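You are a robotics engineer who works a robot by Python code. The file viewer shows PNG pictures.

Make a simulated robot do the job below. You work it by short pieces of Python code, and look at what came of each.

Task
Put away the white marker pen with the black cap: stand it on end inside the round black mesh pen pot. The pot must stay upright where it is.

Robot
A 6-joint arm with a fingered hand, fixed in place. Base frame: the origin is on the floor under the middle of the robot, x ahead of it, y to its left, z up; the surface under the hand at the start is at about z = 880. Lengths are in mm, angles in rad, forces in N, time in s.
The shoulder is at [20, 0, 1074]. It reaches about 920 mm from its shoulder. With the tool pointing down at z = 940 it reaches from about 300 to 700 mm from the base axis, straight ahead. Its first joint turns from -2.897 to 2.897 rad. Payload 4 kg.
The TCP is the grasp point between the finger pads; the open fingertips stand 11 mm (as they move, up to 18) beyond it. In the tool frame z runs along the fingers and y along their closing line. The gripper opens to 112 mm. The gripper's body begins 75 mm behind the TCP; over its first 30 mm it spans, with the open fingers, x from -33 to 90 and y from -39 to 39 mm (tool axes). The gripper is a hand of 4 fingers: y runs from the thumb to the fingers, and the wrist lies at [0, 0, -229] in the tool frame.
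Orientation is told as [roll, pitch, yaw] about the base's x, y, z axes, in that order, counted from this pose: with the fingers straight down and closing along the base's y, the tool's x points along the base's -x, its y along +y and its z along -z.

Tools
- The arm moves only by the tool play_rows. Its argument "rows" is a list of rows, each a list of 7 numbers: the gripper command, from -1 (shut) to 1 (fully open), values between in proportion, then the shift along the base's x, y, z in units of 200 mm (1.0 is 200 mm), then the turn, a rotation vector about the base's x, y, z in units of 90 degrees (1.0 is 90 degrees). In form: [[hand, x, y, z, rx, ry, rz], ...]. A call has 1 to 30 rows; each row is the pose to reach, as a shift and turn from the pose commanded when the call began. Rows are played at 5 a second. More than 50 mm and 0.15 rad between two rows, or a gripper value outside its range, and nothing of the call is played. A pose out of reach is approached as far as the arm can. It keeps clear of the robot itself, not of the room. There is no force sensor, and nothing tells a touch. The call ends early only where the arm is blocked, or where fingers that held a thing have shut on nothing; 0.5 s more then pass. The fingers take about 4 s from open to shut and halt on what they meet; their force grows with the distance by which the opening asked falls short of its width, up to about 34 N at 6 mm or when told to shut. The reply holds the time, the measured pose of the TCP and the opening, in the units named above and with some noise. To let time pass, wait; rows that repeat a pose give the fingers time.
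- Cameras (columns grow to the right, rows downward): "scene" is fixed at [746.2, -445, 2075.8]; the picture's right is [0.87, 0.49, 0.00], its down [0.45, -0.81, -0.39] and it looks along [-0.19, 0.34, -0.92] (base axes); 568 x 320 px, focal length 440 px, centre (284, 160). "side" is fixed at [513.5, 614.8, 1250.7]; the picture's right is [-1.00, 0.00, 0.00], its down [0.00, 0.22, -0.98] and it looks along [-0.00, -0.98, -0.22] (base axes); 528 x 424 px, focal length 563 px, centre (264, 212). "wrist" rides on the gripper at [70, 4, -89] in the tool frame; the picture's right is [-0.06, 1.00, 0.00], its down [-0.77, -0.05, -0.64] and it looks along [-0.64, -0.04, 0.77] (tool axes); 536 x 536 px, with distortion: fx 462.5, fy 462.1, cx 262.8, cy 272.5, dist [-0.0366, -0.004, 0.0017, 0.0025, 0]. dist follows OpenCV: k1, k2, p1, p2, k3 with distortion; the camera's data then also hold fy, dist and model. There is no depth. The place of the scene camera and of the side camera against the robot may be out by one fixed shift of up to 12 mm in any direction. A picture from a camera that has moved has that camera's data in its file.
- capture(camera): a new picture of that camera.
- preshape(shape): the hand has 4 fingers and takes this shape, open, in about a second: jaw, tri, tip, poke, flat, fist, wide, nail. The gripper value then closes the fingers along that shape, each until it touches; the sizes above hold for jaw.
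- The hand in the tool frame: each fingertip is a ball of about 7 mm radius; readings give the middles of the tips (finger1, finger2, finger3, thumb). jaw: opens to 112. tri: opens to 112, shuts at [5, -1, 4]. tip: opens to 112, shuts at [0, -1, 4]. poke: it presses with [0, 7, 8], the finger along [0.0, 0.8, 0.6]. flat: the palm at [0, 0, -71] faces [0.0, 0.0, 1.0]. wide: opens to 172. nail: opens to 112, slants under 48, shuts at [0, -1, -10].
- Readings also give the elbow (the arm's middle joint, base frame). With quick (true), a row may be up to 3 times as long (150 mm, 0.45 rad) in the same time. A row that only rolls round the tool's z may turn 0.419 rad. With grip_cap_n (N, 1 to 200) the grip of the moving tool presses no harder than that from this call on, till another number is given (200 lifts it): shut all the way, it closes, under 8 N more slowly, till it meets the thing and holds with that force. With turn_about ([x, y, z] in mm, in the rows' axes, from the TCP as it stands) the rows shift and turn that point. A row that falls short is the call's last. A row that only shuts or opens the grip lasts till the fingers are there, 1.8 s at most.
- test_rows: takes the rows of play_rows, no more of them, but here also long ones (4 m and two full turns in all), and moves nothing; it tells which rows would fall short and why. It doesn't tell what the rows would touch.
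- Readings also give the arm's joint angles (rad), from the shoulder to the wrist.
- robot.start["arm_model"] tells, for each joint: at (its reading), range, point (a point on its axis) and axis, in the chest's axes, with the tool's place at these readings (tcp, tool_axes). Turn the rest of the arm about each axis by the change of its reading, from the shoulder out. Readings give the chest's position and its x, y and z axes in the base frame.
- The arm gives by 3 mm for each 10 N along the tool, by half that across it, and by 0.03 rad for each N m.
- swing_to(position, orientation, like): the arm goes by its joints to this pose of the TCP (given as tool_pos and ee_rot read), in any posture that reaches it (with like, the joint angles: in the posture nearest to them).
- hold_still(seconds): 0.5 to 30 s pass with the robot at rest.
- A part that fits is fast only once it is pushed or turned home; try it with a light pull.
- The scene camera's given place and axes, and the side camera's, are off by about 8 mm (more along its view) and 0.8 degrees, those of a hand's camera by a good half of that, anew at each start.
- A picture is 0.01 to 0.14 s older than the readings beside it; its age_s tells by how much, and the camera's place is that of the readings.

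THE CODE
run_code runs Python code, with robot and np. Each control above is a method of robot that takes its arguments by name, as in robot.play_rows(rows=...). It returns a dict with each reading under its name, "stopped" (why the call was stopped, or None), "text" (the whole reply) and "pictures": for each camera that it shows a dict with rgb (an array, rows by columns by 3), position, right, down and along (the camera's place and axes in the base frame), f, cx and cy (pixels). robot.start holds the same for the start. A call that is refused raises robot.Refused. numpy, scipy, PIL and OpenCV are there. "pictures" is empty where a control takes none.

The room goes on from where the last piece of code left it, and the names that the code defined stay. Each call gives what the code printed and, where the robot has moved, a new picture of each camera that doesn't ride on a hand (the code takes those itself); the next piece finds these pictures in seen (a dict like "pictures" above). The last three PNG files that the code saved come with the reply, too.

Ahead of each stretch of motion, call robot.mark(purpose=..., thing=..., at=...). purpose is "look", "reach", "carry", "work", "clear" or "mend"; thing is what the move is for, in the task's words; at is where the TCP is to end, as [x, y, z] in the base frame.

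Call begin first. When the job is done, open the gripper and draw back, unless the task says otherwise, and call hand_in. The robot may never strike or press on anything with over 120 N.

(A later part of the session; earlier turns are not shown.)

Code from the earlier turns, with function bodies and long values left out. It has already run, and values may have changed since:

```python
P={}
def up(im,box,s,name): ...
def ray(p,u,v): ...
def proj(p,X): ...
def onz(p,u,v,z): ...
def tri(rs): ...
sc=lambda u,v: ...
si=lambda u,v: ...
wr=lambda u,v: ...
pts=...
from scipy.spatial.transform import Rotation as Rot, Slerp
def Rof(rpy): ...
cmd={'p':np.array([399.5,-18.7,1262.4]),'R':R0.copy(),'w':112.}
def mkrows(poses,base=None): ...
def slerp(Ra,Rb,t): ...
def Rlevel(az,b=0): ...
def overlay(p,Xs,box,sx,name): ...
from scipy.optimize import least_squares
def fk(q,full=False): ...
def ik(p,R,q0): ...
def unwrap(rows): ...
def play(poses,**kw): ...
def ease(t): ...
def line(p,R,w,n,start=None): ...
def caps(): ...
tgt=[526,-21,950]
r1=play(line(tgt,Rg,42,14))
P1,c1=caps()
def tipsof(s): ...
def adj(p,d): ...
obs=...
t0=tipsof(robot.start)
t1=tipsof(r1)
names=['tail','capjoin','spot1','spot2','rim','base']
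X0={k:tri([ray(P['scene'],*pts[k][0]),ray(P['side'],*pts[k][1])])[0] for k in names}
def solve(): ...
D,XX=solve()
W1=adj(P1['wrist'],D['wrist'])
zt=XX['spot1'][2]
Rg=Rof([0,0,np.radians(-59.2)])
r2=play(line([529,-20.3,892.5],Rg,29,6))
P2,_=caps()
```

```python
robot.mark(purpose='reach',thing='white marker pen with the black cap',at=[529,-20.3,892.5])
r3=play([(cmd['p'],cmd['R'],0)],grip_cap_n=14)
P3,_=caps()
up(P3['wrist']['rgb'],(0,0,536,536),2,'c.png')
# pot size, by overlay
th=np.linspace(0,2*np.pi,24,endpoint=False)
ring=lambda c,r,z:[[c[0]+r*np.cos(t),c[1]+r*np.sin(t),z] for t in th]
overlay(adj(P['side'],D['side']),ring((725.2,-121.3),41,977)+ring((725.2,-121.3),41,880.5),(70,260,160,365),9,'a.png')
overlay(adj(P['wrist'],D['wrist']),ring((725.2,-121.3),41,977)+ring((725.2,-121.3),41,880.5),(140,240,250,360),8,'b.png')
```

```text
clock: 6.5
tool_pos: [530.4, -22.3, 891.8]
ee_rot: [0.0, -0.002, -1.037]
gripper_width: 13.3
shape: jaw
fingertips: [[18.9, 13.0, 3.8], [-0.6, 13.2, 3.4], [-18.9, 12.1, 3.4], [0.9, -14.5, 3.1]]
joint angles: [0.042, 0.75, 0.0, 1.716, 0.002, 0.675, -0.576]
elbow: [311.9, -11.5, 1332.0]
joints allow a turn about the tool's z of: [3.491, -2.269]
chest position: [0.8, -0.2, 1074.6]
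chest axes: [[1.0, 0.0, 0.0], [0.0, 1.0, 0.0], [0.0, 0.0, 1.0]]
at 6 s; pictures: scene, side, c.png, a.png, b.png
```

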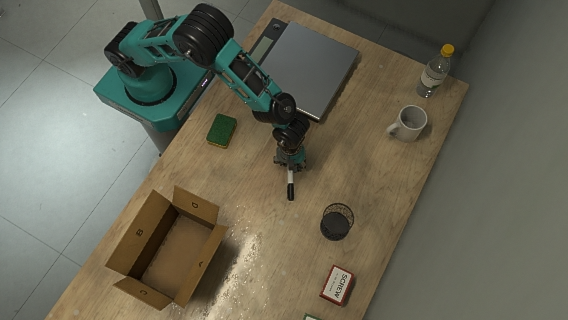

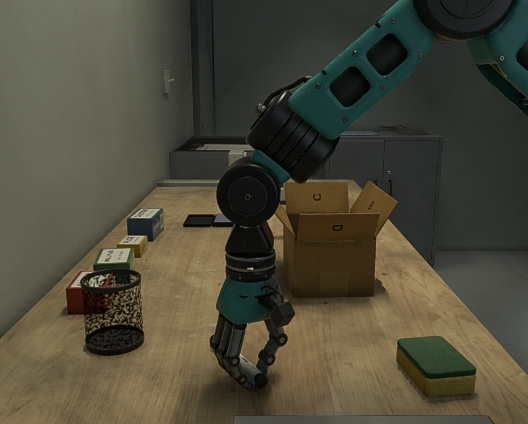

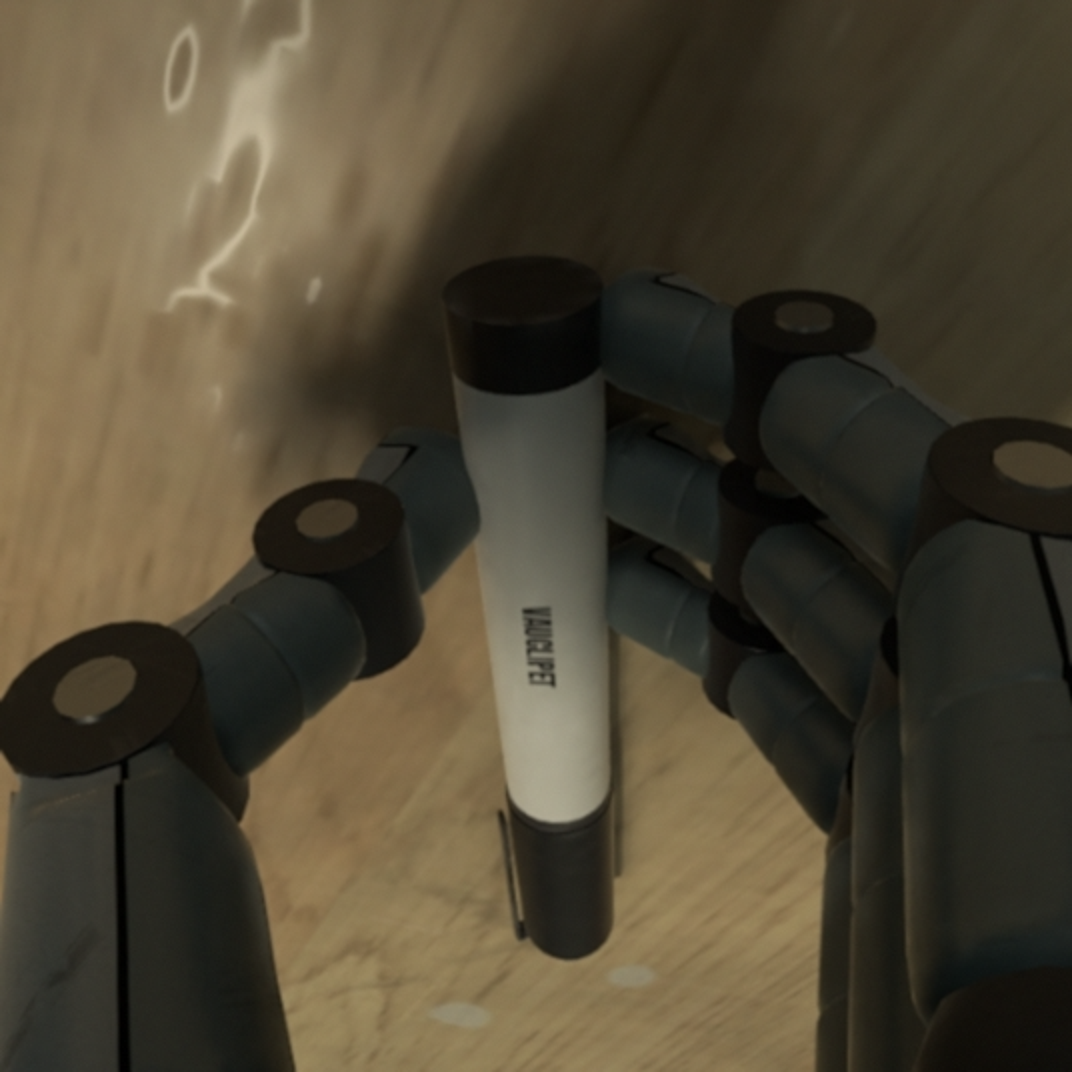

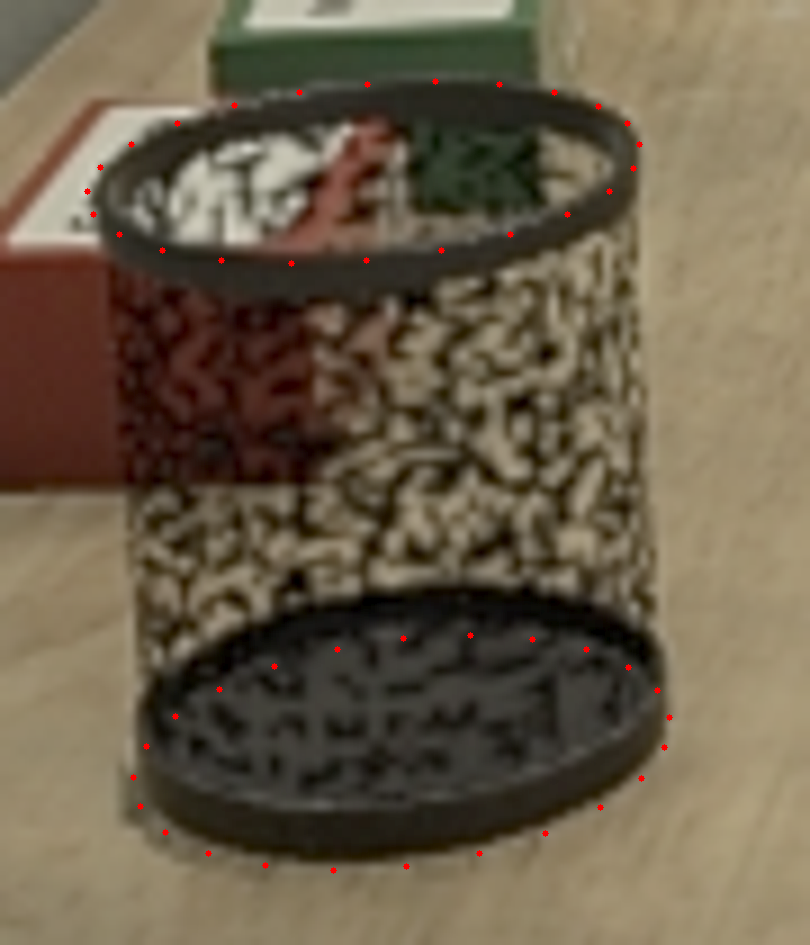

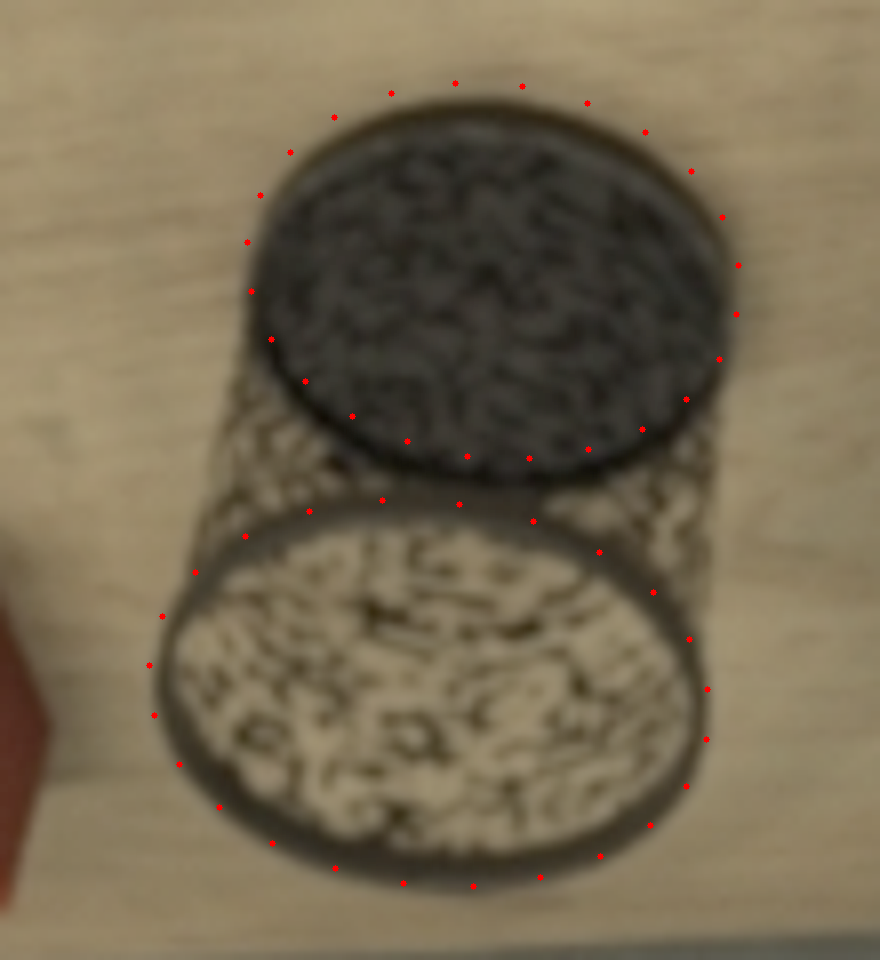

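```python
POT=np.array([725.2,-121.3])
Rp=Rlevel(np.arctan2(POT[1],POT[0]-20))
pen_tip=np.array([-109,-0.5,2.5])
above=np.r_[POT,1006]-Rp@pen_tip
p0=cmd['p'].copy();N=26
def trap(t,a=.25):
    t=np.clip(t,0,1);v=1/(1-a)
    return v*t*t/(2*a) if t<a else (1-v*(1-t)**2/(2*a) if t>1-a else v*(t-a/2))
path=[]
for i in range(1,N+1):
    sz=trap(i/19,.2) ; sr=trap((i-2)/(N-2),.18); sx=ease(np.clip((i-2)/(N-2),0,1))
    p=np.r_[p0[:2]+(above[:2]-p0[:2])*sx,p0[2]+(above[2]-p0[2])*sz]
    path.append((p,slerp(cmd['R'],Rp,sr),0))
q=np.array(r3['joint angles']);pr=(p0,cmd['R'])
for p,R,w in path:
    q=ik(p,R,q);pt=fk(q,True)[2];t=p+R@pen_tip
    print(p,'tip',t,round(np.linalg.norm(t[:2]-POT)),'wr',pt[5],'j5',pt[4],[round(x,2) for x in q.tolist()],round(Rot.from_matrix(R@pr[1].T).magnitude(),3));pr=(p,R)
print(robot.test_rows(rows=unwrap(mkrows(path)))['text'])
S=adj(P['scene'],D['scene']);Si=adj(P['side'],D['side'])
print('box flap',tri([ray(S,219,207),ray(Si,298,214)]),tri([ray(S,174,185),ray(Si,380,214)]))
```

```text
[529.  -20.3 894.4] tip [ 584.4 -114.2  891.9] 141 wr [ 529.   -20.3 1123.1] j5 [ 480.2  -18.3 1183.5] [0.04, 0.75, 0.0, 1.72, -0.0, 0.68, -0.58] 0.0
[529.  -20.3 900.2] tip [ 584.4 -114.2  897.7] 141 wr [ 529.   -20.3 1128.9] j5 [ 479.4  -18.3 1188.6] [0.04, 0.74, 0.0, 1.71, -0.0, 0.69, -0.58] 0.0
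[530.  -20.8 909.8] tip [ 584.4 -115.2  906.8] 141 wr [ 528.6  -22.9 1138.5] j5 [ 477.7  -21.5 1197.2] [0.05, 0.72, -0.0, 1.71, -0.01, 0.71, -0.57] 0.015
[532.8 -22.3 923.2] tip [ 584.5 -118.2  918.6] 141 wr [ 526.9  -30.5 1151.7] j5 [ 474.4  -30.8 1208.9] [0.07, 0.69, 0.0, 1.71, -0.05, 0.72, -0.53] 0.045
[537.3 -24.6 937.9] tip [ 584.3 -122.7  930.4] 141 wr [ 523.6  -42.8 1165.4] j5 [ 469.4  -46.  1220.9] [0.1, 0.67, -0.0, 1.71, -0.11, 0.71, -0.47] 0.075
[543.3 -27.8 952.5] tip [ 583.7 -128.3  940.6] 142 wr [ 518.   -59.  1177.7] j5 [ 462.3  -66.1 1231.3] [0.15, 0.64, -0.0, 1.71, -0.2, 0.69, -0.39] 0.105
[550.7 -31.6 967.2] tip [ 583.2 -134.2  949.3] 143 wr [ 510.1  -77.4 1187.5] j5 [ 453.4  -88.7 1239.3] [0.2, 0.62, 0.0, 1.72, -0.29, 0.64, -0.3] 0.128
[559.3 -36.1 981.8] tip [ 583.9 -139.4  957.3] 142 wr [ 502.4  -94.7 1195.4] j5 [ 444.7 -109.7 1245.1] [0.25, 0.6, -0.0, 1.73, -0.38, 0.59, -0.2] 0.129
[568.8 -41.1 996.4] tip [ 586. -144.  965.] 141 wr [ 495.  -110.6 1201.5] j5 [ 436.5 -128.7 1249.1] [0.3, 0.59, 0.0, 1.74, -0.46, 0.53, -0.12] 0.129
[ 579.2  -46.5 1011.1] tip [ 589.5 -147.9  972.3] 138 wr [ 488.2 -124.6 1205.8] j5 [ 429.  -145.3 1251.5] [0.34, 0.58, -0.0, 1.74, -0.53, 0.46, -0.03] 0.129
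[ 590.3  -52.3 1025.7] tip [ 594.1 -150.9  979.4] 134 wr [ 482.  -136.6 1208.6] j5 [ 422.2 -159.5 1252.7] [0.38, 0.58, 0.0, 1.74, -0.59, 0.38, 0.05] 0.129
[ 601.8  -58.3 1040.3] tip [ 600.  -153.1  986.5] 129 wr [ 476.5 -146.4 1210.1] j5 [ 416.4 -171.1 1252.8] [0.41, 0.58, 0.0, 1.75, -0.64, 0.3, 0.13] 0.129
[ 613.8  -64.5 1055. ] tip [ 607.  -154.4  993.6] 123 wr [ 471.9 -153.8 1210.5] j5 [ 411.7 -179.9 1252.1] [0.43, 0.58, -0.0, 1.75, -0.68, 0.22, 0.21] 0.129
[ 625.8  -70.8 1069.6] tip [ 615.1 -154.8 1000.9] 115 wr [ 468.2 -158.8 1210.1] j5 [ 408.  -185.9 1251. ] [0.45, 0.58, -0.0, 1.76, -0.71, 0.13, 0.28] 0.129
[ 637.9  -77.1 1084.3] tip [ 624.  -154.3 1008.5] 106 wr [ 465.6 -161.2 1209. ] j5 [ 405.5 -189.  1249.6] [0.46, 0.58, -0.0, 1.77, -0.72, 0.03, 0.36] 0.129
[ 649.8  -83.4 1097.7] tip [ 633.8 -153.  1015.3] 97 wr [ 464.2 -161.1 1206.3] j5 [ 404.5 -189.2 1247.2] [0.46, 0.58, -0.0, 1.78, -0.73, -0.07, 0.44] 0.129
[ 661.4  -89.4 1107.3] tip [ 644.3 -150.9 1018.9] 86 wr [ 463.9 -158.4 1199.8] j5 [ 405.1 -186.7 1241.8] [0.45, 0.59, 0.0, 1.79, -0.72, -0.18, 0.52] 0.129
[ 672.4  -95.2 1113.1] tip [ 655.4 -148.  1019.2] 75 wr [ 464.9 -153.2 1189.6] j5 [ 407.4 -181.6 1233.4] [0.44, 0.6, 0.0, 1.8, -0.7, -0.31, 0.6] 0.129
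[ 682.8 -100.6 1115. ] tip [ 666.8 -144.4 1016.4] 63 wr [ 467.1 -145.7 1176. ] j5 [ 411.5 -173.8 1222.4] [0.42, 0.62, 0.0, 1.82, -0.67, -0.44, 0.68] 0.129
[ 692.4 -105.6 1115. ] tip [ 678.4 -140.1 1012.5] 50 wr [ 470.4 -135.8 1161.1] j5 [ 417.1 -163.  1210.7] [0.39, 0.64, -0.0, 1.84, -0.62, -0.57, 0.78] 0.129
[ 700.9 -110.  1115. ] tip [ 690.  -135.3 1009.5] 38 wr [ 475.  -123.9 1147.3] j5 [ 424.  -148.2 1200.6] [0.35, 0.66, -0.0, 1.85, -0.55, -0.7, 0.9] 0.129
[ 708.3 -113.9 1115. ] tip [ 701.3 -130.1 1007.4] 25 wr [ 480.5 -110.3 1134.7] j5 [ 431.9 -128.7 1192.4] [0.3, 0.68, 0.0, 1.85, -0.43, -0.82, 1.07] 0.128
[ 714.3 -117.  1115. ] tip [ 711.1 -125.9 1006.4] 15 wr [ 486.6  -98.4 1125.4] j5 [ 440.2 -108.3 1186.9] [0.25, 0.69, 0.0, 1.85, -0.28, -0.9, 1.26] 0.105
[ 718.8 -119.4 1115. ] tip [ 718.7 -123.2 1006. ] 7 wr [ 492.1  -89.6 1119.4] j5 [ 447.3  -90.8 1182.8] [0.21, 0.7, -0.0, 1.84, -0.14, -0.95, 1.42] 0.075
[ 721.7 -120.9 1115. ] tip [ 723.5 -121.8 1006. ] 2 wr [ 495.9  -84.4 1116.1] j5 [ 452.2  -79.3 1180. ] [0.18, 0.71, 0.0, 1.83, -0.04, -0.96, 1.53] 0.045
[ 722.7 -121.4 1115. ] tip [ 725.2 -121.3 1006. ] 0 wr [ 497.3  -82.6 1115. ] j5 [ 453.9  -75.3 1179. ] [0.17, 0.72, -0.0, 1.82, -0.0, -0.97, 1.57] 0.015
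every row is in reach
fingertips at the last pose, as now bent (base frame): [[723.0, -137.0, 1133.0], [723.0, -137.0, 1114.0], [723.0, -137.0, 1095.0], [727.0, -110.0, 1114.0]]
box flap (array([ 458.3, -257.3, 1037.4]), [1.5, 1.5]) (array([ 327.5, -263.3, 1035.9]), [0.7, 0.7])
at 6 s; pictures: scene, side
```

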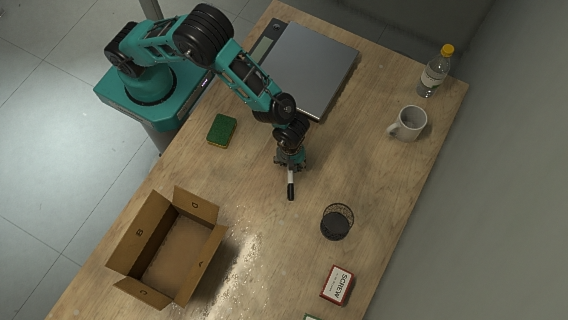

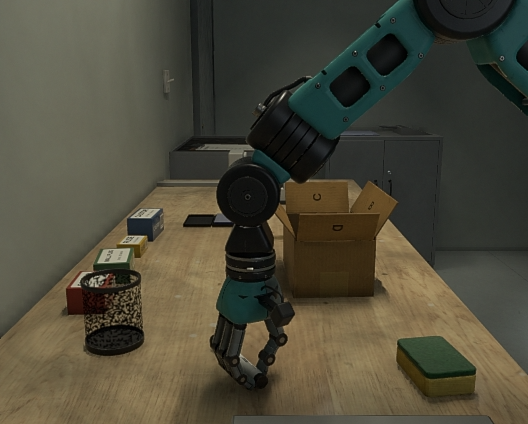

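```python
robot.mark(purpose='carry',thing='white marker pen with the black cap',at=[722.7,-121.4,1008])
r4=play(path)
P4,_=caps()
def pen_pts(r): return [np.array(r['tool_pos'])+Rof(r['ee_rot'])@np.array([x,-.5,2.5]) for x in (26.5,0,-60,-109)]
pot_pts=ring(POT,40,977)+ring(POT,40,881)
overlay(adj(P4['wrist'],D['wrist']),pot_pts+pen_pts(r4),(0,0,536,536),2,'c.png')
overlay(adj(P4['side'],D['side']),pot_pts+pen_pts(r4),(50,110,250,370),4,'a.png')
overlay(adj(P4['scene'],D['scene']),pot_pts+pen_pts(r4),(280,140,400,260),8,'b.png')
```

```text
clock: 12.1
tool_pos: [722.7, -124.2, 1113.1]
ee_rot: [-2.272, 1.569, 0.699]
gripper_width: 12.1
shape: jaw
fingertips: [[19.0, 11.8, 3.9], [0.2, 13.0, 3.8], [-19.0, 11.7, 4.4], [0.9, -14.5, 3.1]]
joint angles: [0.176, 0.723, 0.0, 1.824, -0.009, -0.976, 1.566]
elbow: [303.3, -47.2, 1342.1]
joints allow a turn about the tool's z of: [1.396, -4.538]
chest position: [0.9, -0.1, 1074.6]
chest axes: [[1.0, 0.0, -0.0001], [0.0, 1.0, -0.0001], [0.0001, 0.0001, 1.0]]
at 12 s; pictures: scene, side, c.png, a.png, b.png
```

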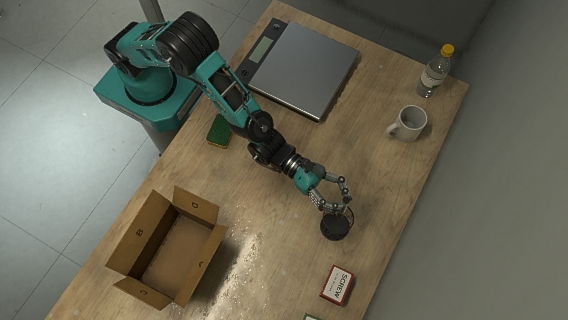

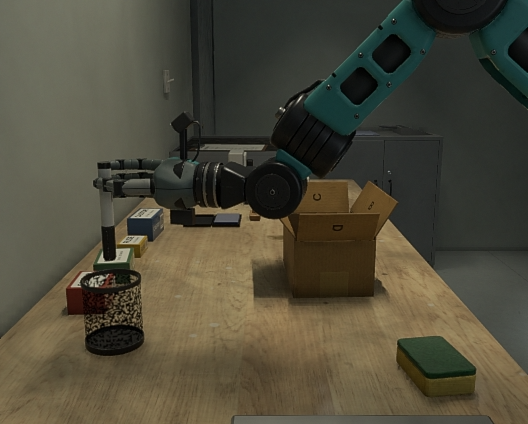

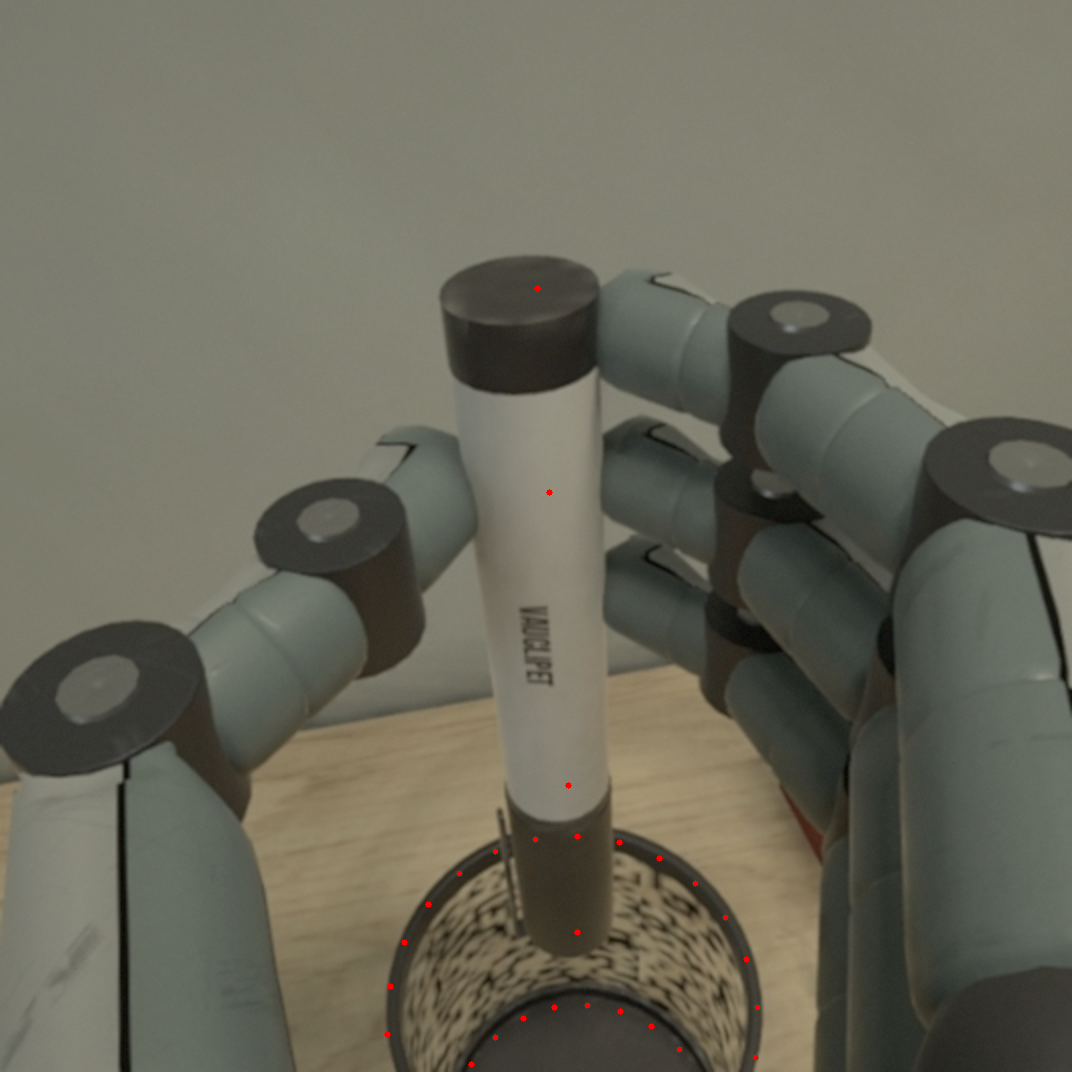

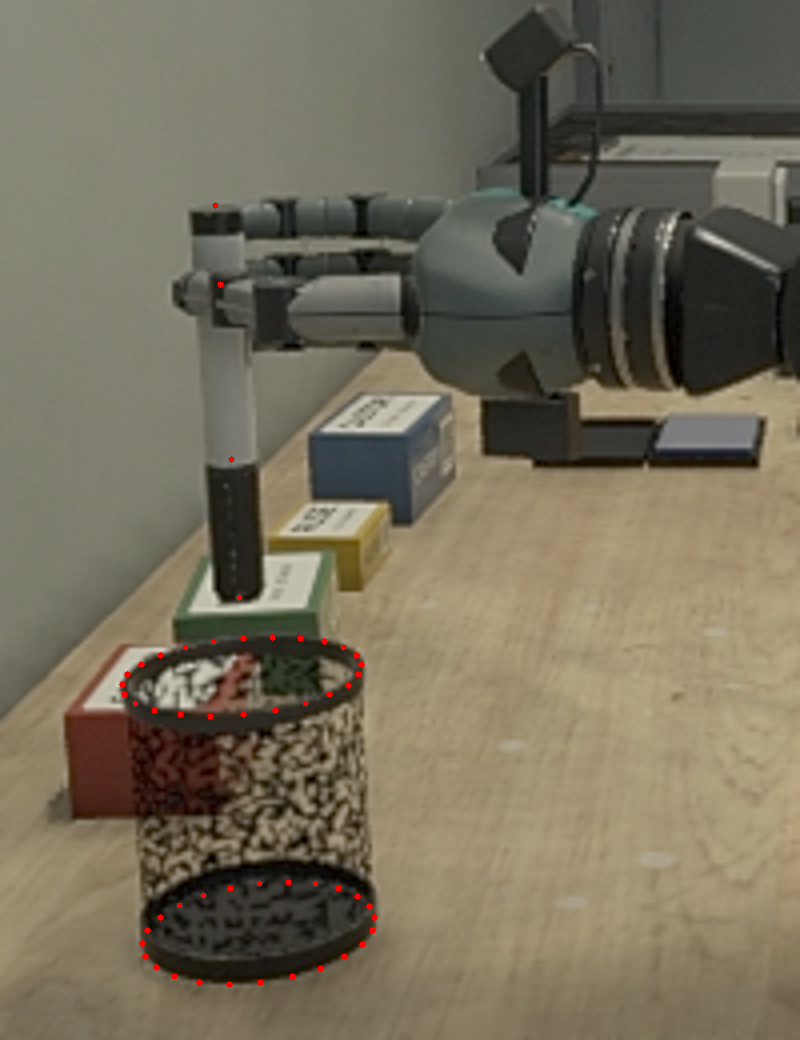

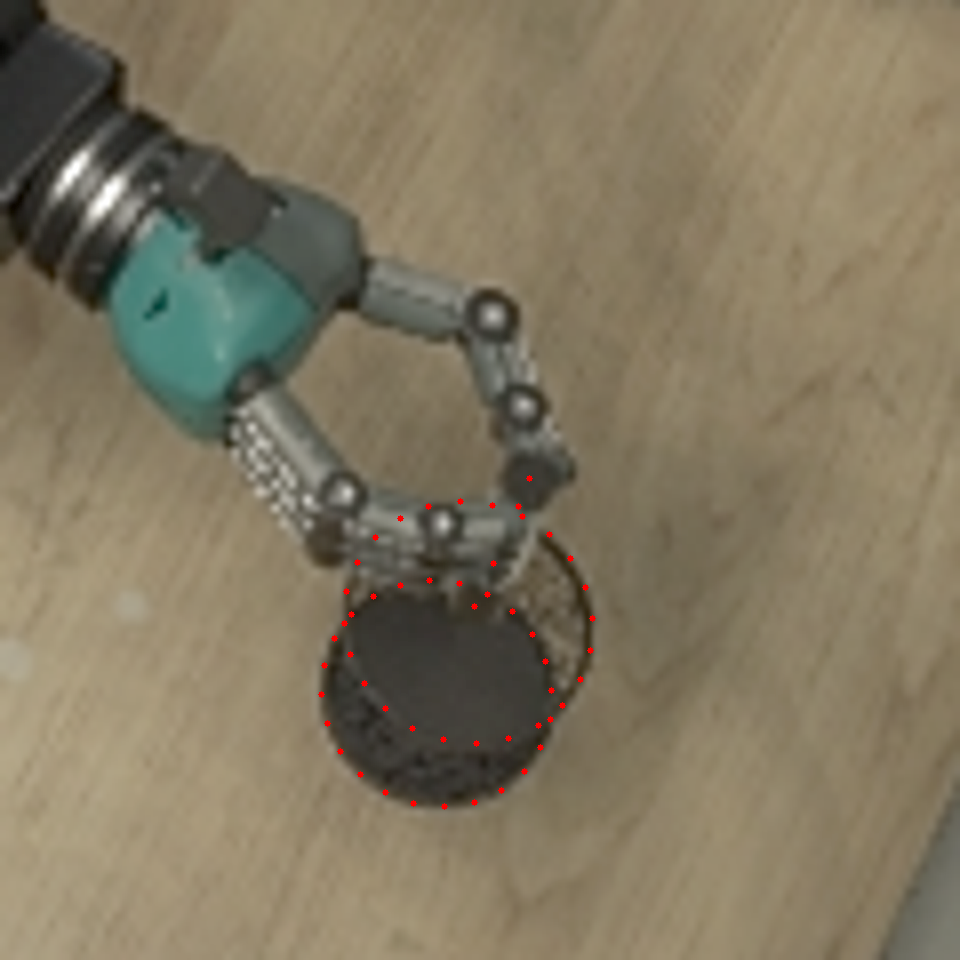

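```python
robot.mark(purpose='carry',thing='white marker pen with the black cap',at=[724,-123,1010])
r5=play(line(cmd['p']+[1.5,0.5,-103.5],Rp,0,8))
P5,_=caps()
up(P5['wrist']['rgb'],(0,0,536,536),2,'c.png')
overlay(adj(P5['side'],D['side']),pen_pts(r5),(60,215,200,370),7,'a.png')
```

```text
clock: 14.0
tool_pos: [722.3, -123.3, 1011.4]
ee_rot: [-1.985, 1.57, 0.985]
gripper_width: 12.1
shape: jaw
fingertips: [[19.0, 11.8, 3.9], [0.2, 13.0, 3.8], [-19.0, 11.7, 4.4], [0.9, -14.5, 3.1]]
joint angles: [0.178, 0.935, 0.0, 1.813, -0.012, -1.18, 1.56]
elbow: [348.1, -59.9, 1277.9]
joints allow a turn about the tool's z of: [1.396, -4.538]
chest position: [0.8, -0.2, 1074.6]
chest axes: [[1.0, 0.0, 0.0], [0.0, 1.0, 0.0], [0.0, 0.0, 1.0]]
at 14 s; pictures: scene, side, c.png, a.png
```

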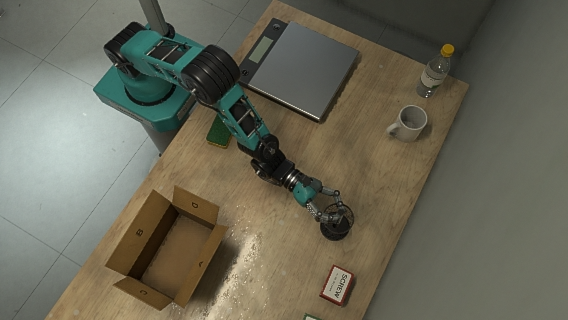

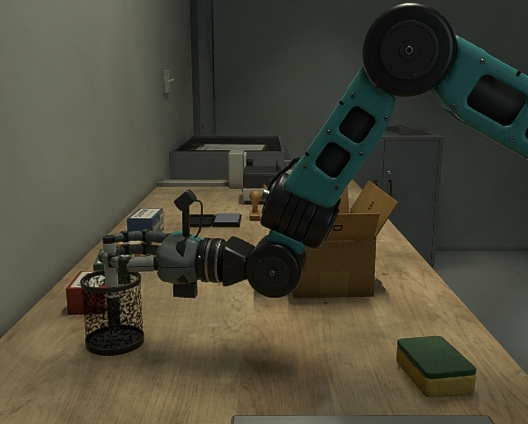

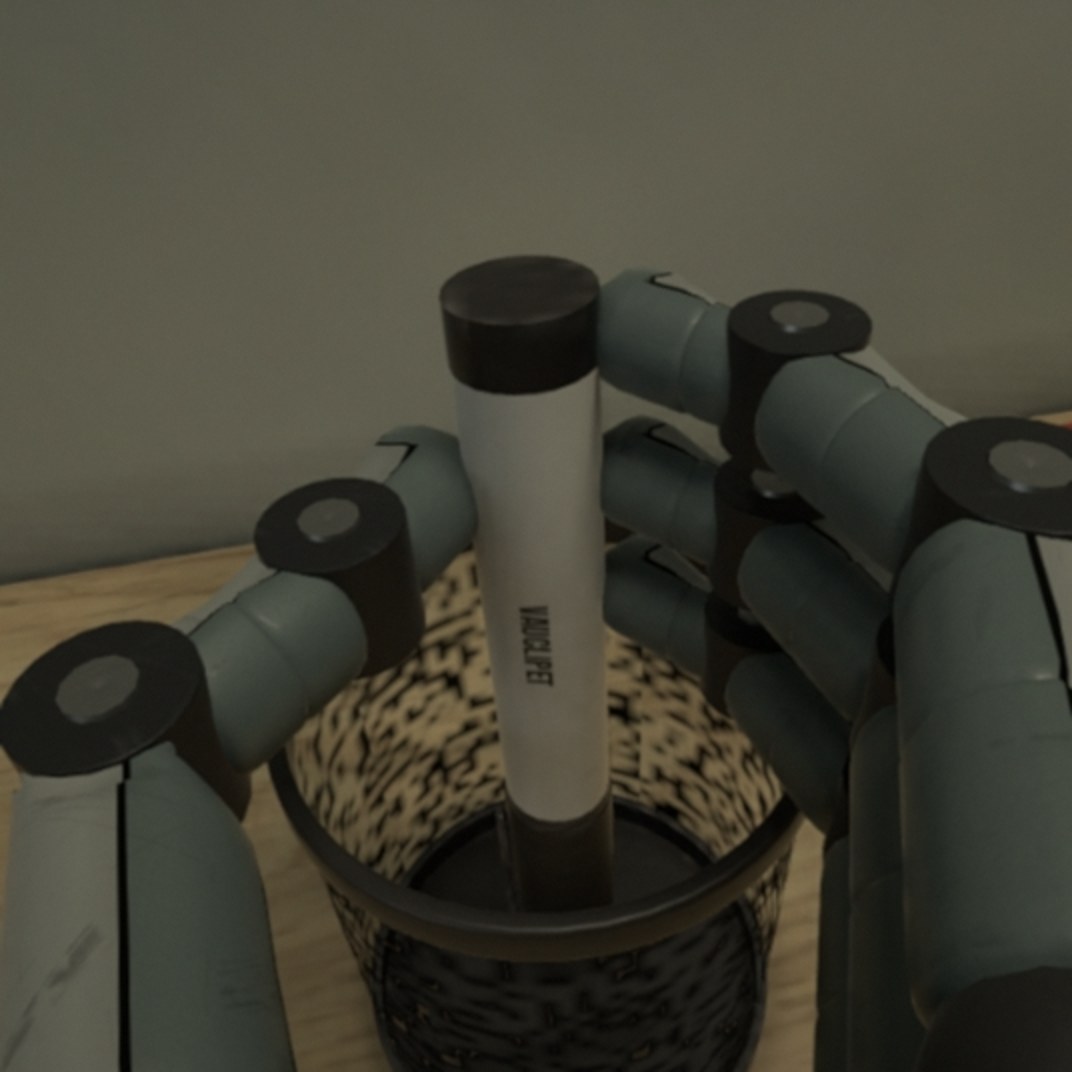

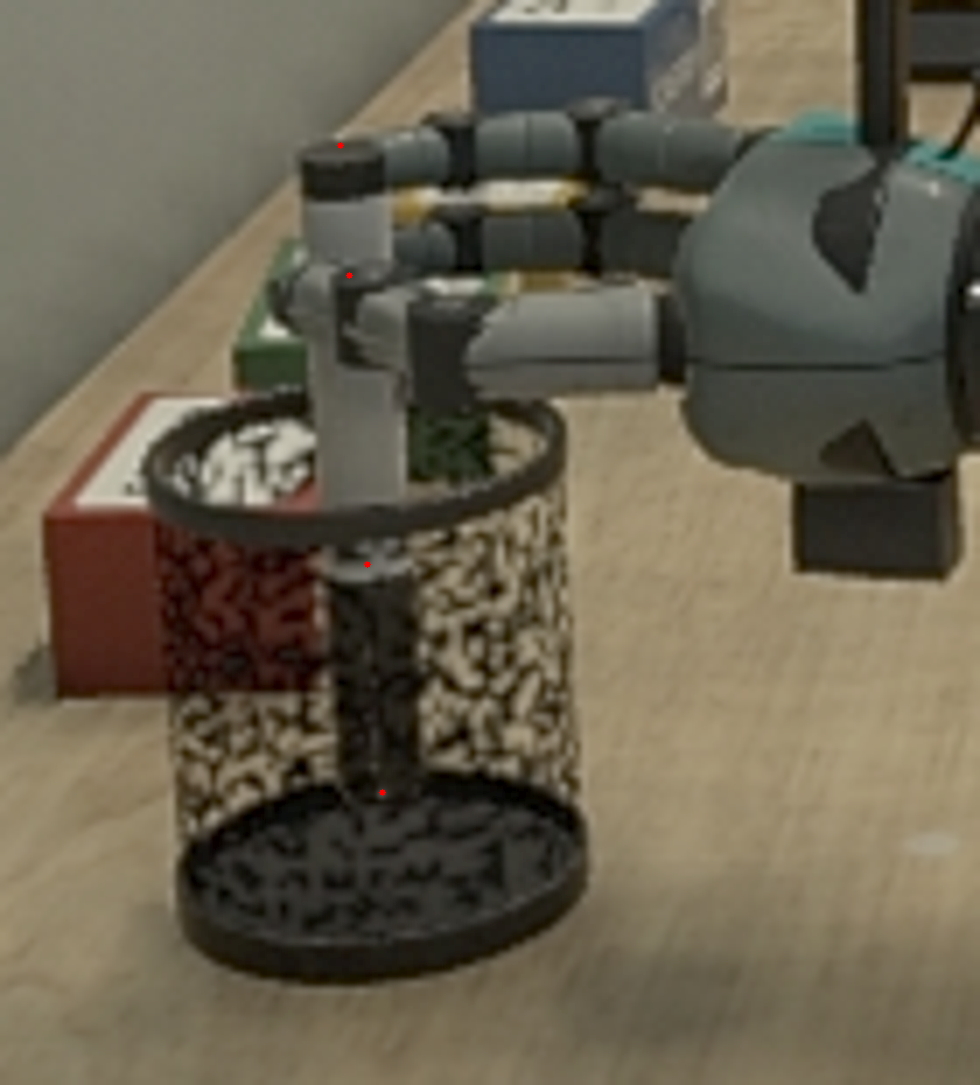

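```python
robot.mark(purpose='clear',thing='white marker pen with the black cap',at=[722.5,-123,1009])
p=cmd['p'].copy()
r6=play([(p+[0,0,-1.5],Rp,0),(p+[0,0,-2.5],Rp,16),(p+[0,0,-2.5],Rp,22),(p+[0,0,-2.5],Rp,40)])
P6,_=caps()
up(P6['wrist']['rgb'],(0,0,536,536),2,'c.png')
overlay(P6['side'],[],(60,215,200,370),7,'a.png')
overlay(P6['scene'],[],(280,150,400,270),8,'b.png')
```

```text
clock: 16.3
tool_pos: [723.7, -124.0, 1008.9]
ee_rot: [-2.126, 1.57, 0.843]
gripper_width: 37.9
shape: jaw
fingertips: [[18.4, 26.0, 5.0], [0.4, 25.4, 5.4], [-18.6, 26.1, 5.2], [0.4, -28.3, 4.8]]
joint angles: [0.176, 0.941, 0.0, 1.81, -0.007, -1.182, 1.566]
elbow: [347.1, -60.9, 1270.4]
joints allow a turn about the tool's z of: [1.396, -4.538]
chest position: [0.8, -0.2, 1074.6]
chest axes: [[1.0, 0.0, 0.0], [0.0, 1.0, 0.0], [0.0, 0.0, 1.0]]
at 16 s; pictures: scene, side, c.png, a.png, b.png
```

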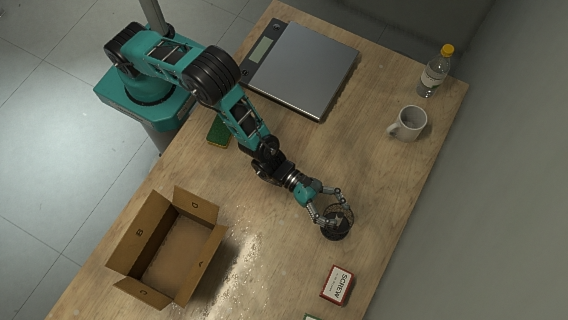

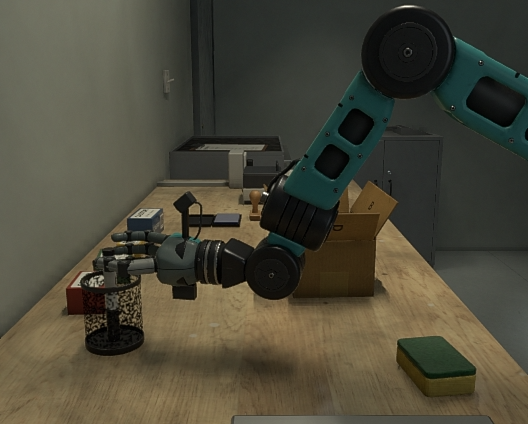

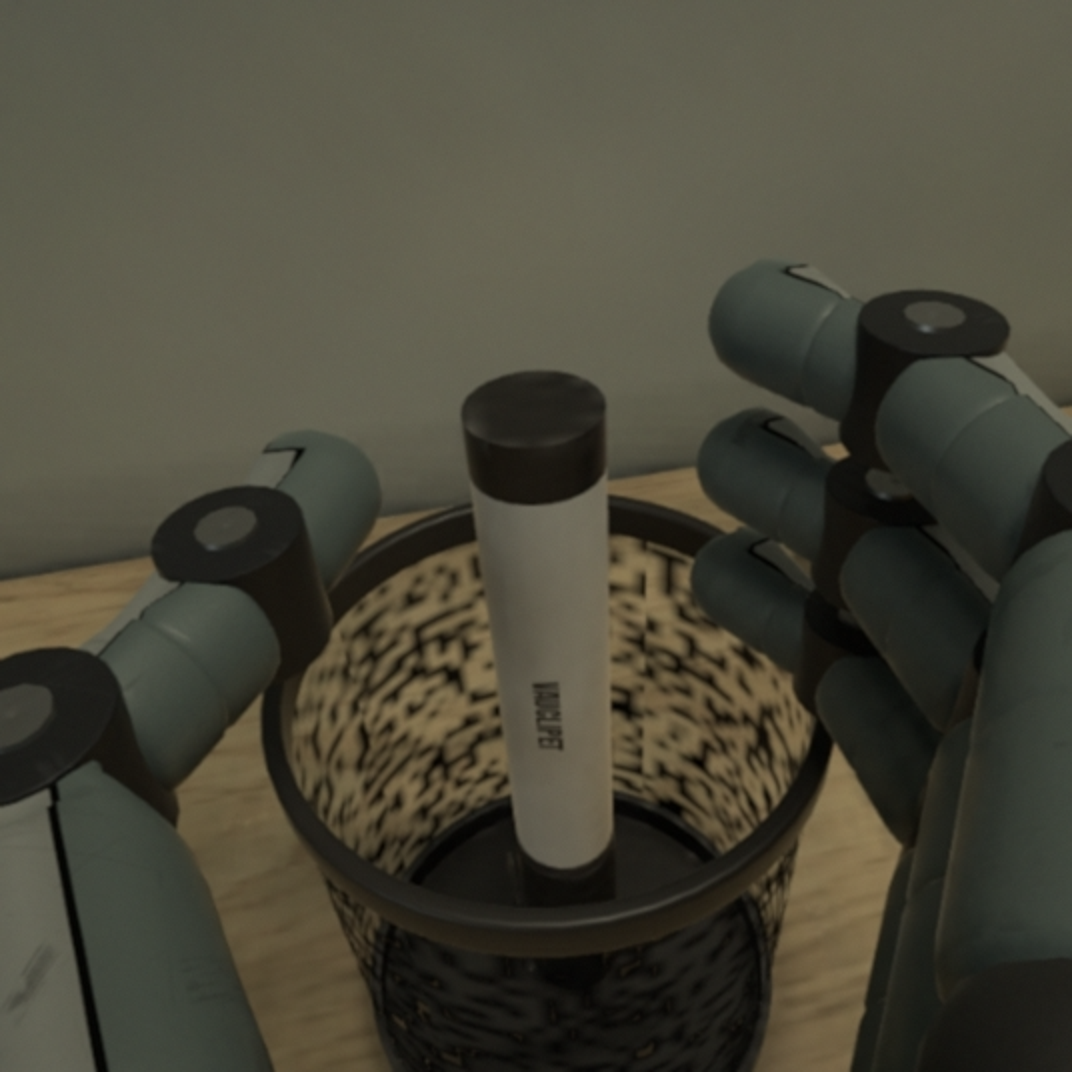

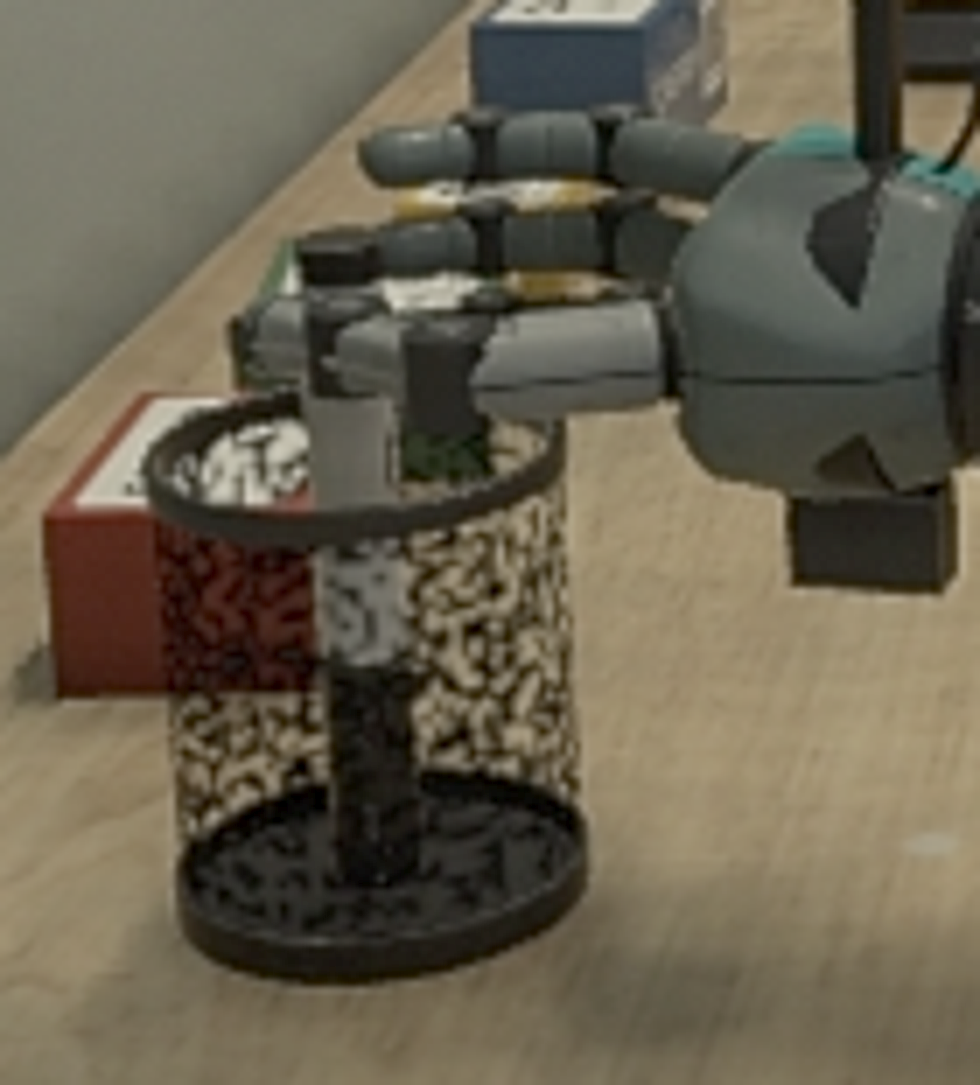

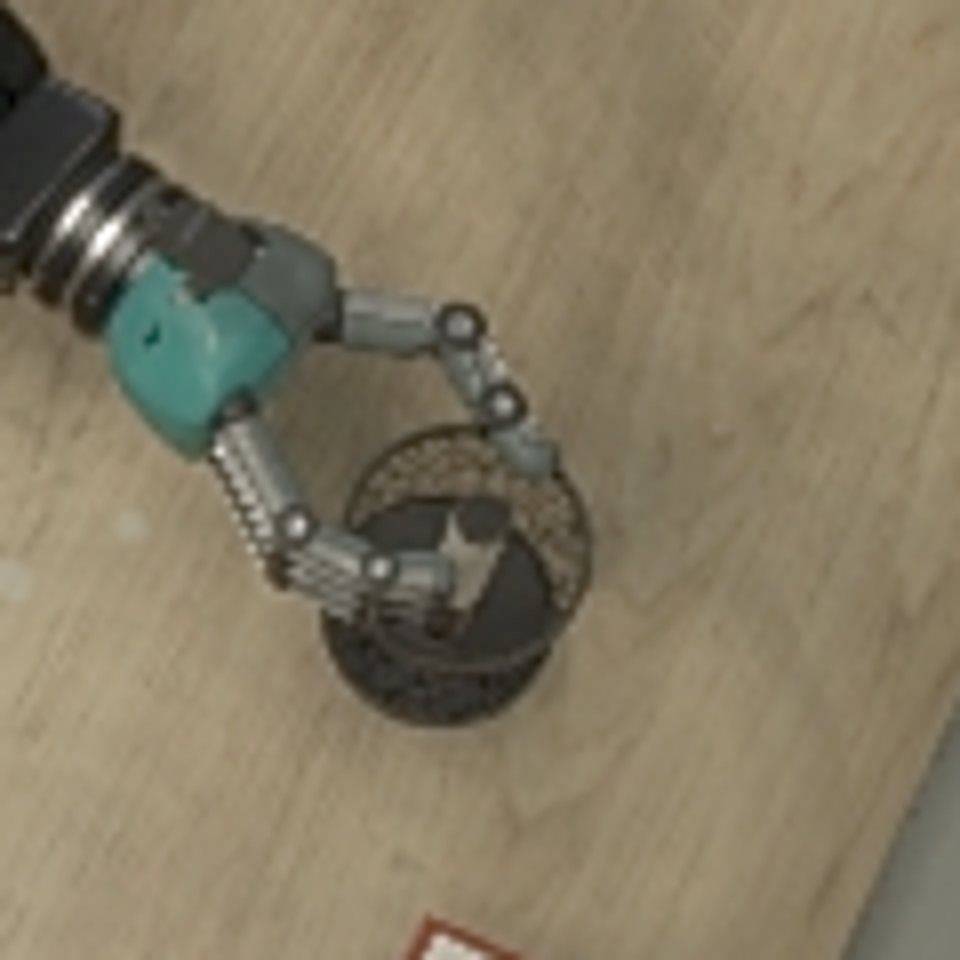

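```python
tgt=cmd['p']-80*Rp[:,2]+[0,0,130]
robot.mark(purpose='clear',thing='white marker pen with the black cap',at=[float(x) for x in tgt])
r7=play(line(tgt,Rp,112,12))
P7,_=caps()
up(P7['wrist']['rgb'],(0,0,536,536),2,'c.png')
overlay(adj(P7['side'],D['side']),pot_pts,(60,215,200,370),7,'a.png')
overlay(adj(P7['scene'],D['scene']),pot_pts,(280,150,400,270),8,'b.png')
```

```text
clock: 19.2
tool_pos: [645.2, -111.5, 1139.4]
ee_rot: [-1.993, 1.569, 0.975]
gripper_width: 88.3
shape: jaw
fingertips: [[18.8, 54.4, 5.4], [0.2, 54.6, 5.4], [-19.4, 53.9, 5.3], [0.2, -55.2, 3.1]]
joint angles: [0.178, 0.543, 0.0, 2.115, -0.009, -1.087, 1.564]
elbow: [247.6, -41.1, 1388.5]
joints allow a turn about the tool's z of: [1.396, -4.538]
chest position: [0.8, -0.2, 1074.6]
chest axes: [[1.0, 0.0, 0.0], [0.0, 1.0, 0.0], [0.0, 0.0, 1.0]]
at 19 s; pictures: scene, side, c.png, a.png, b.png
```

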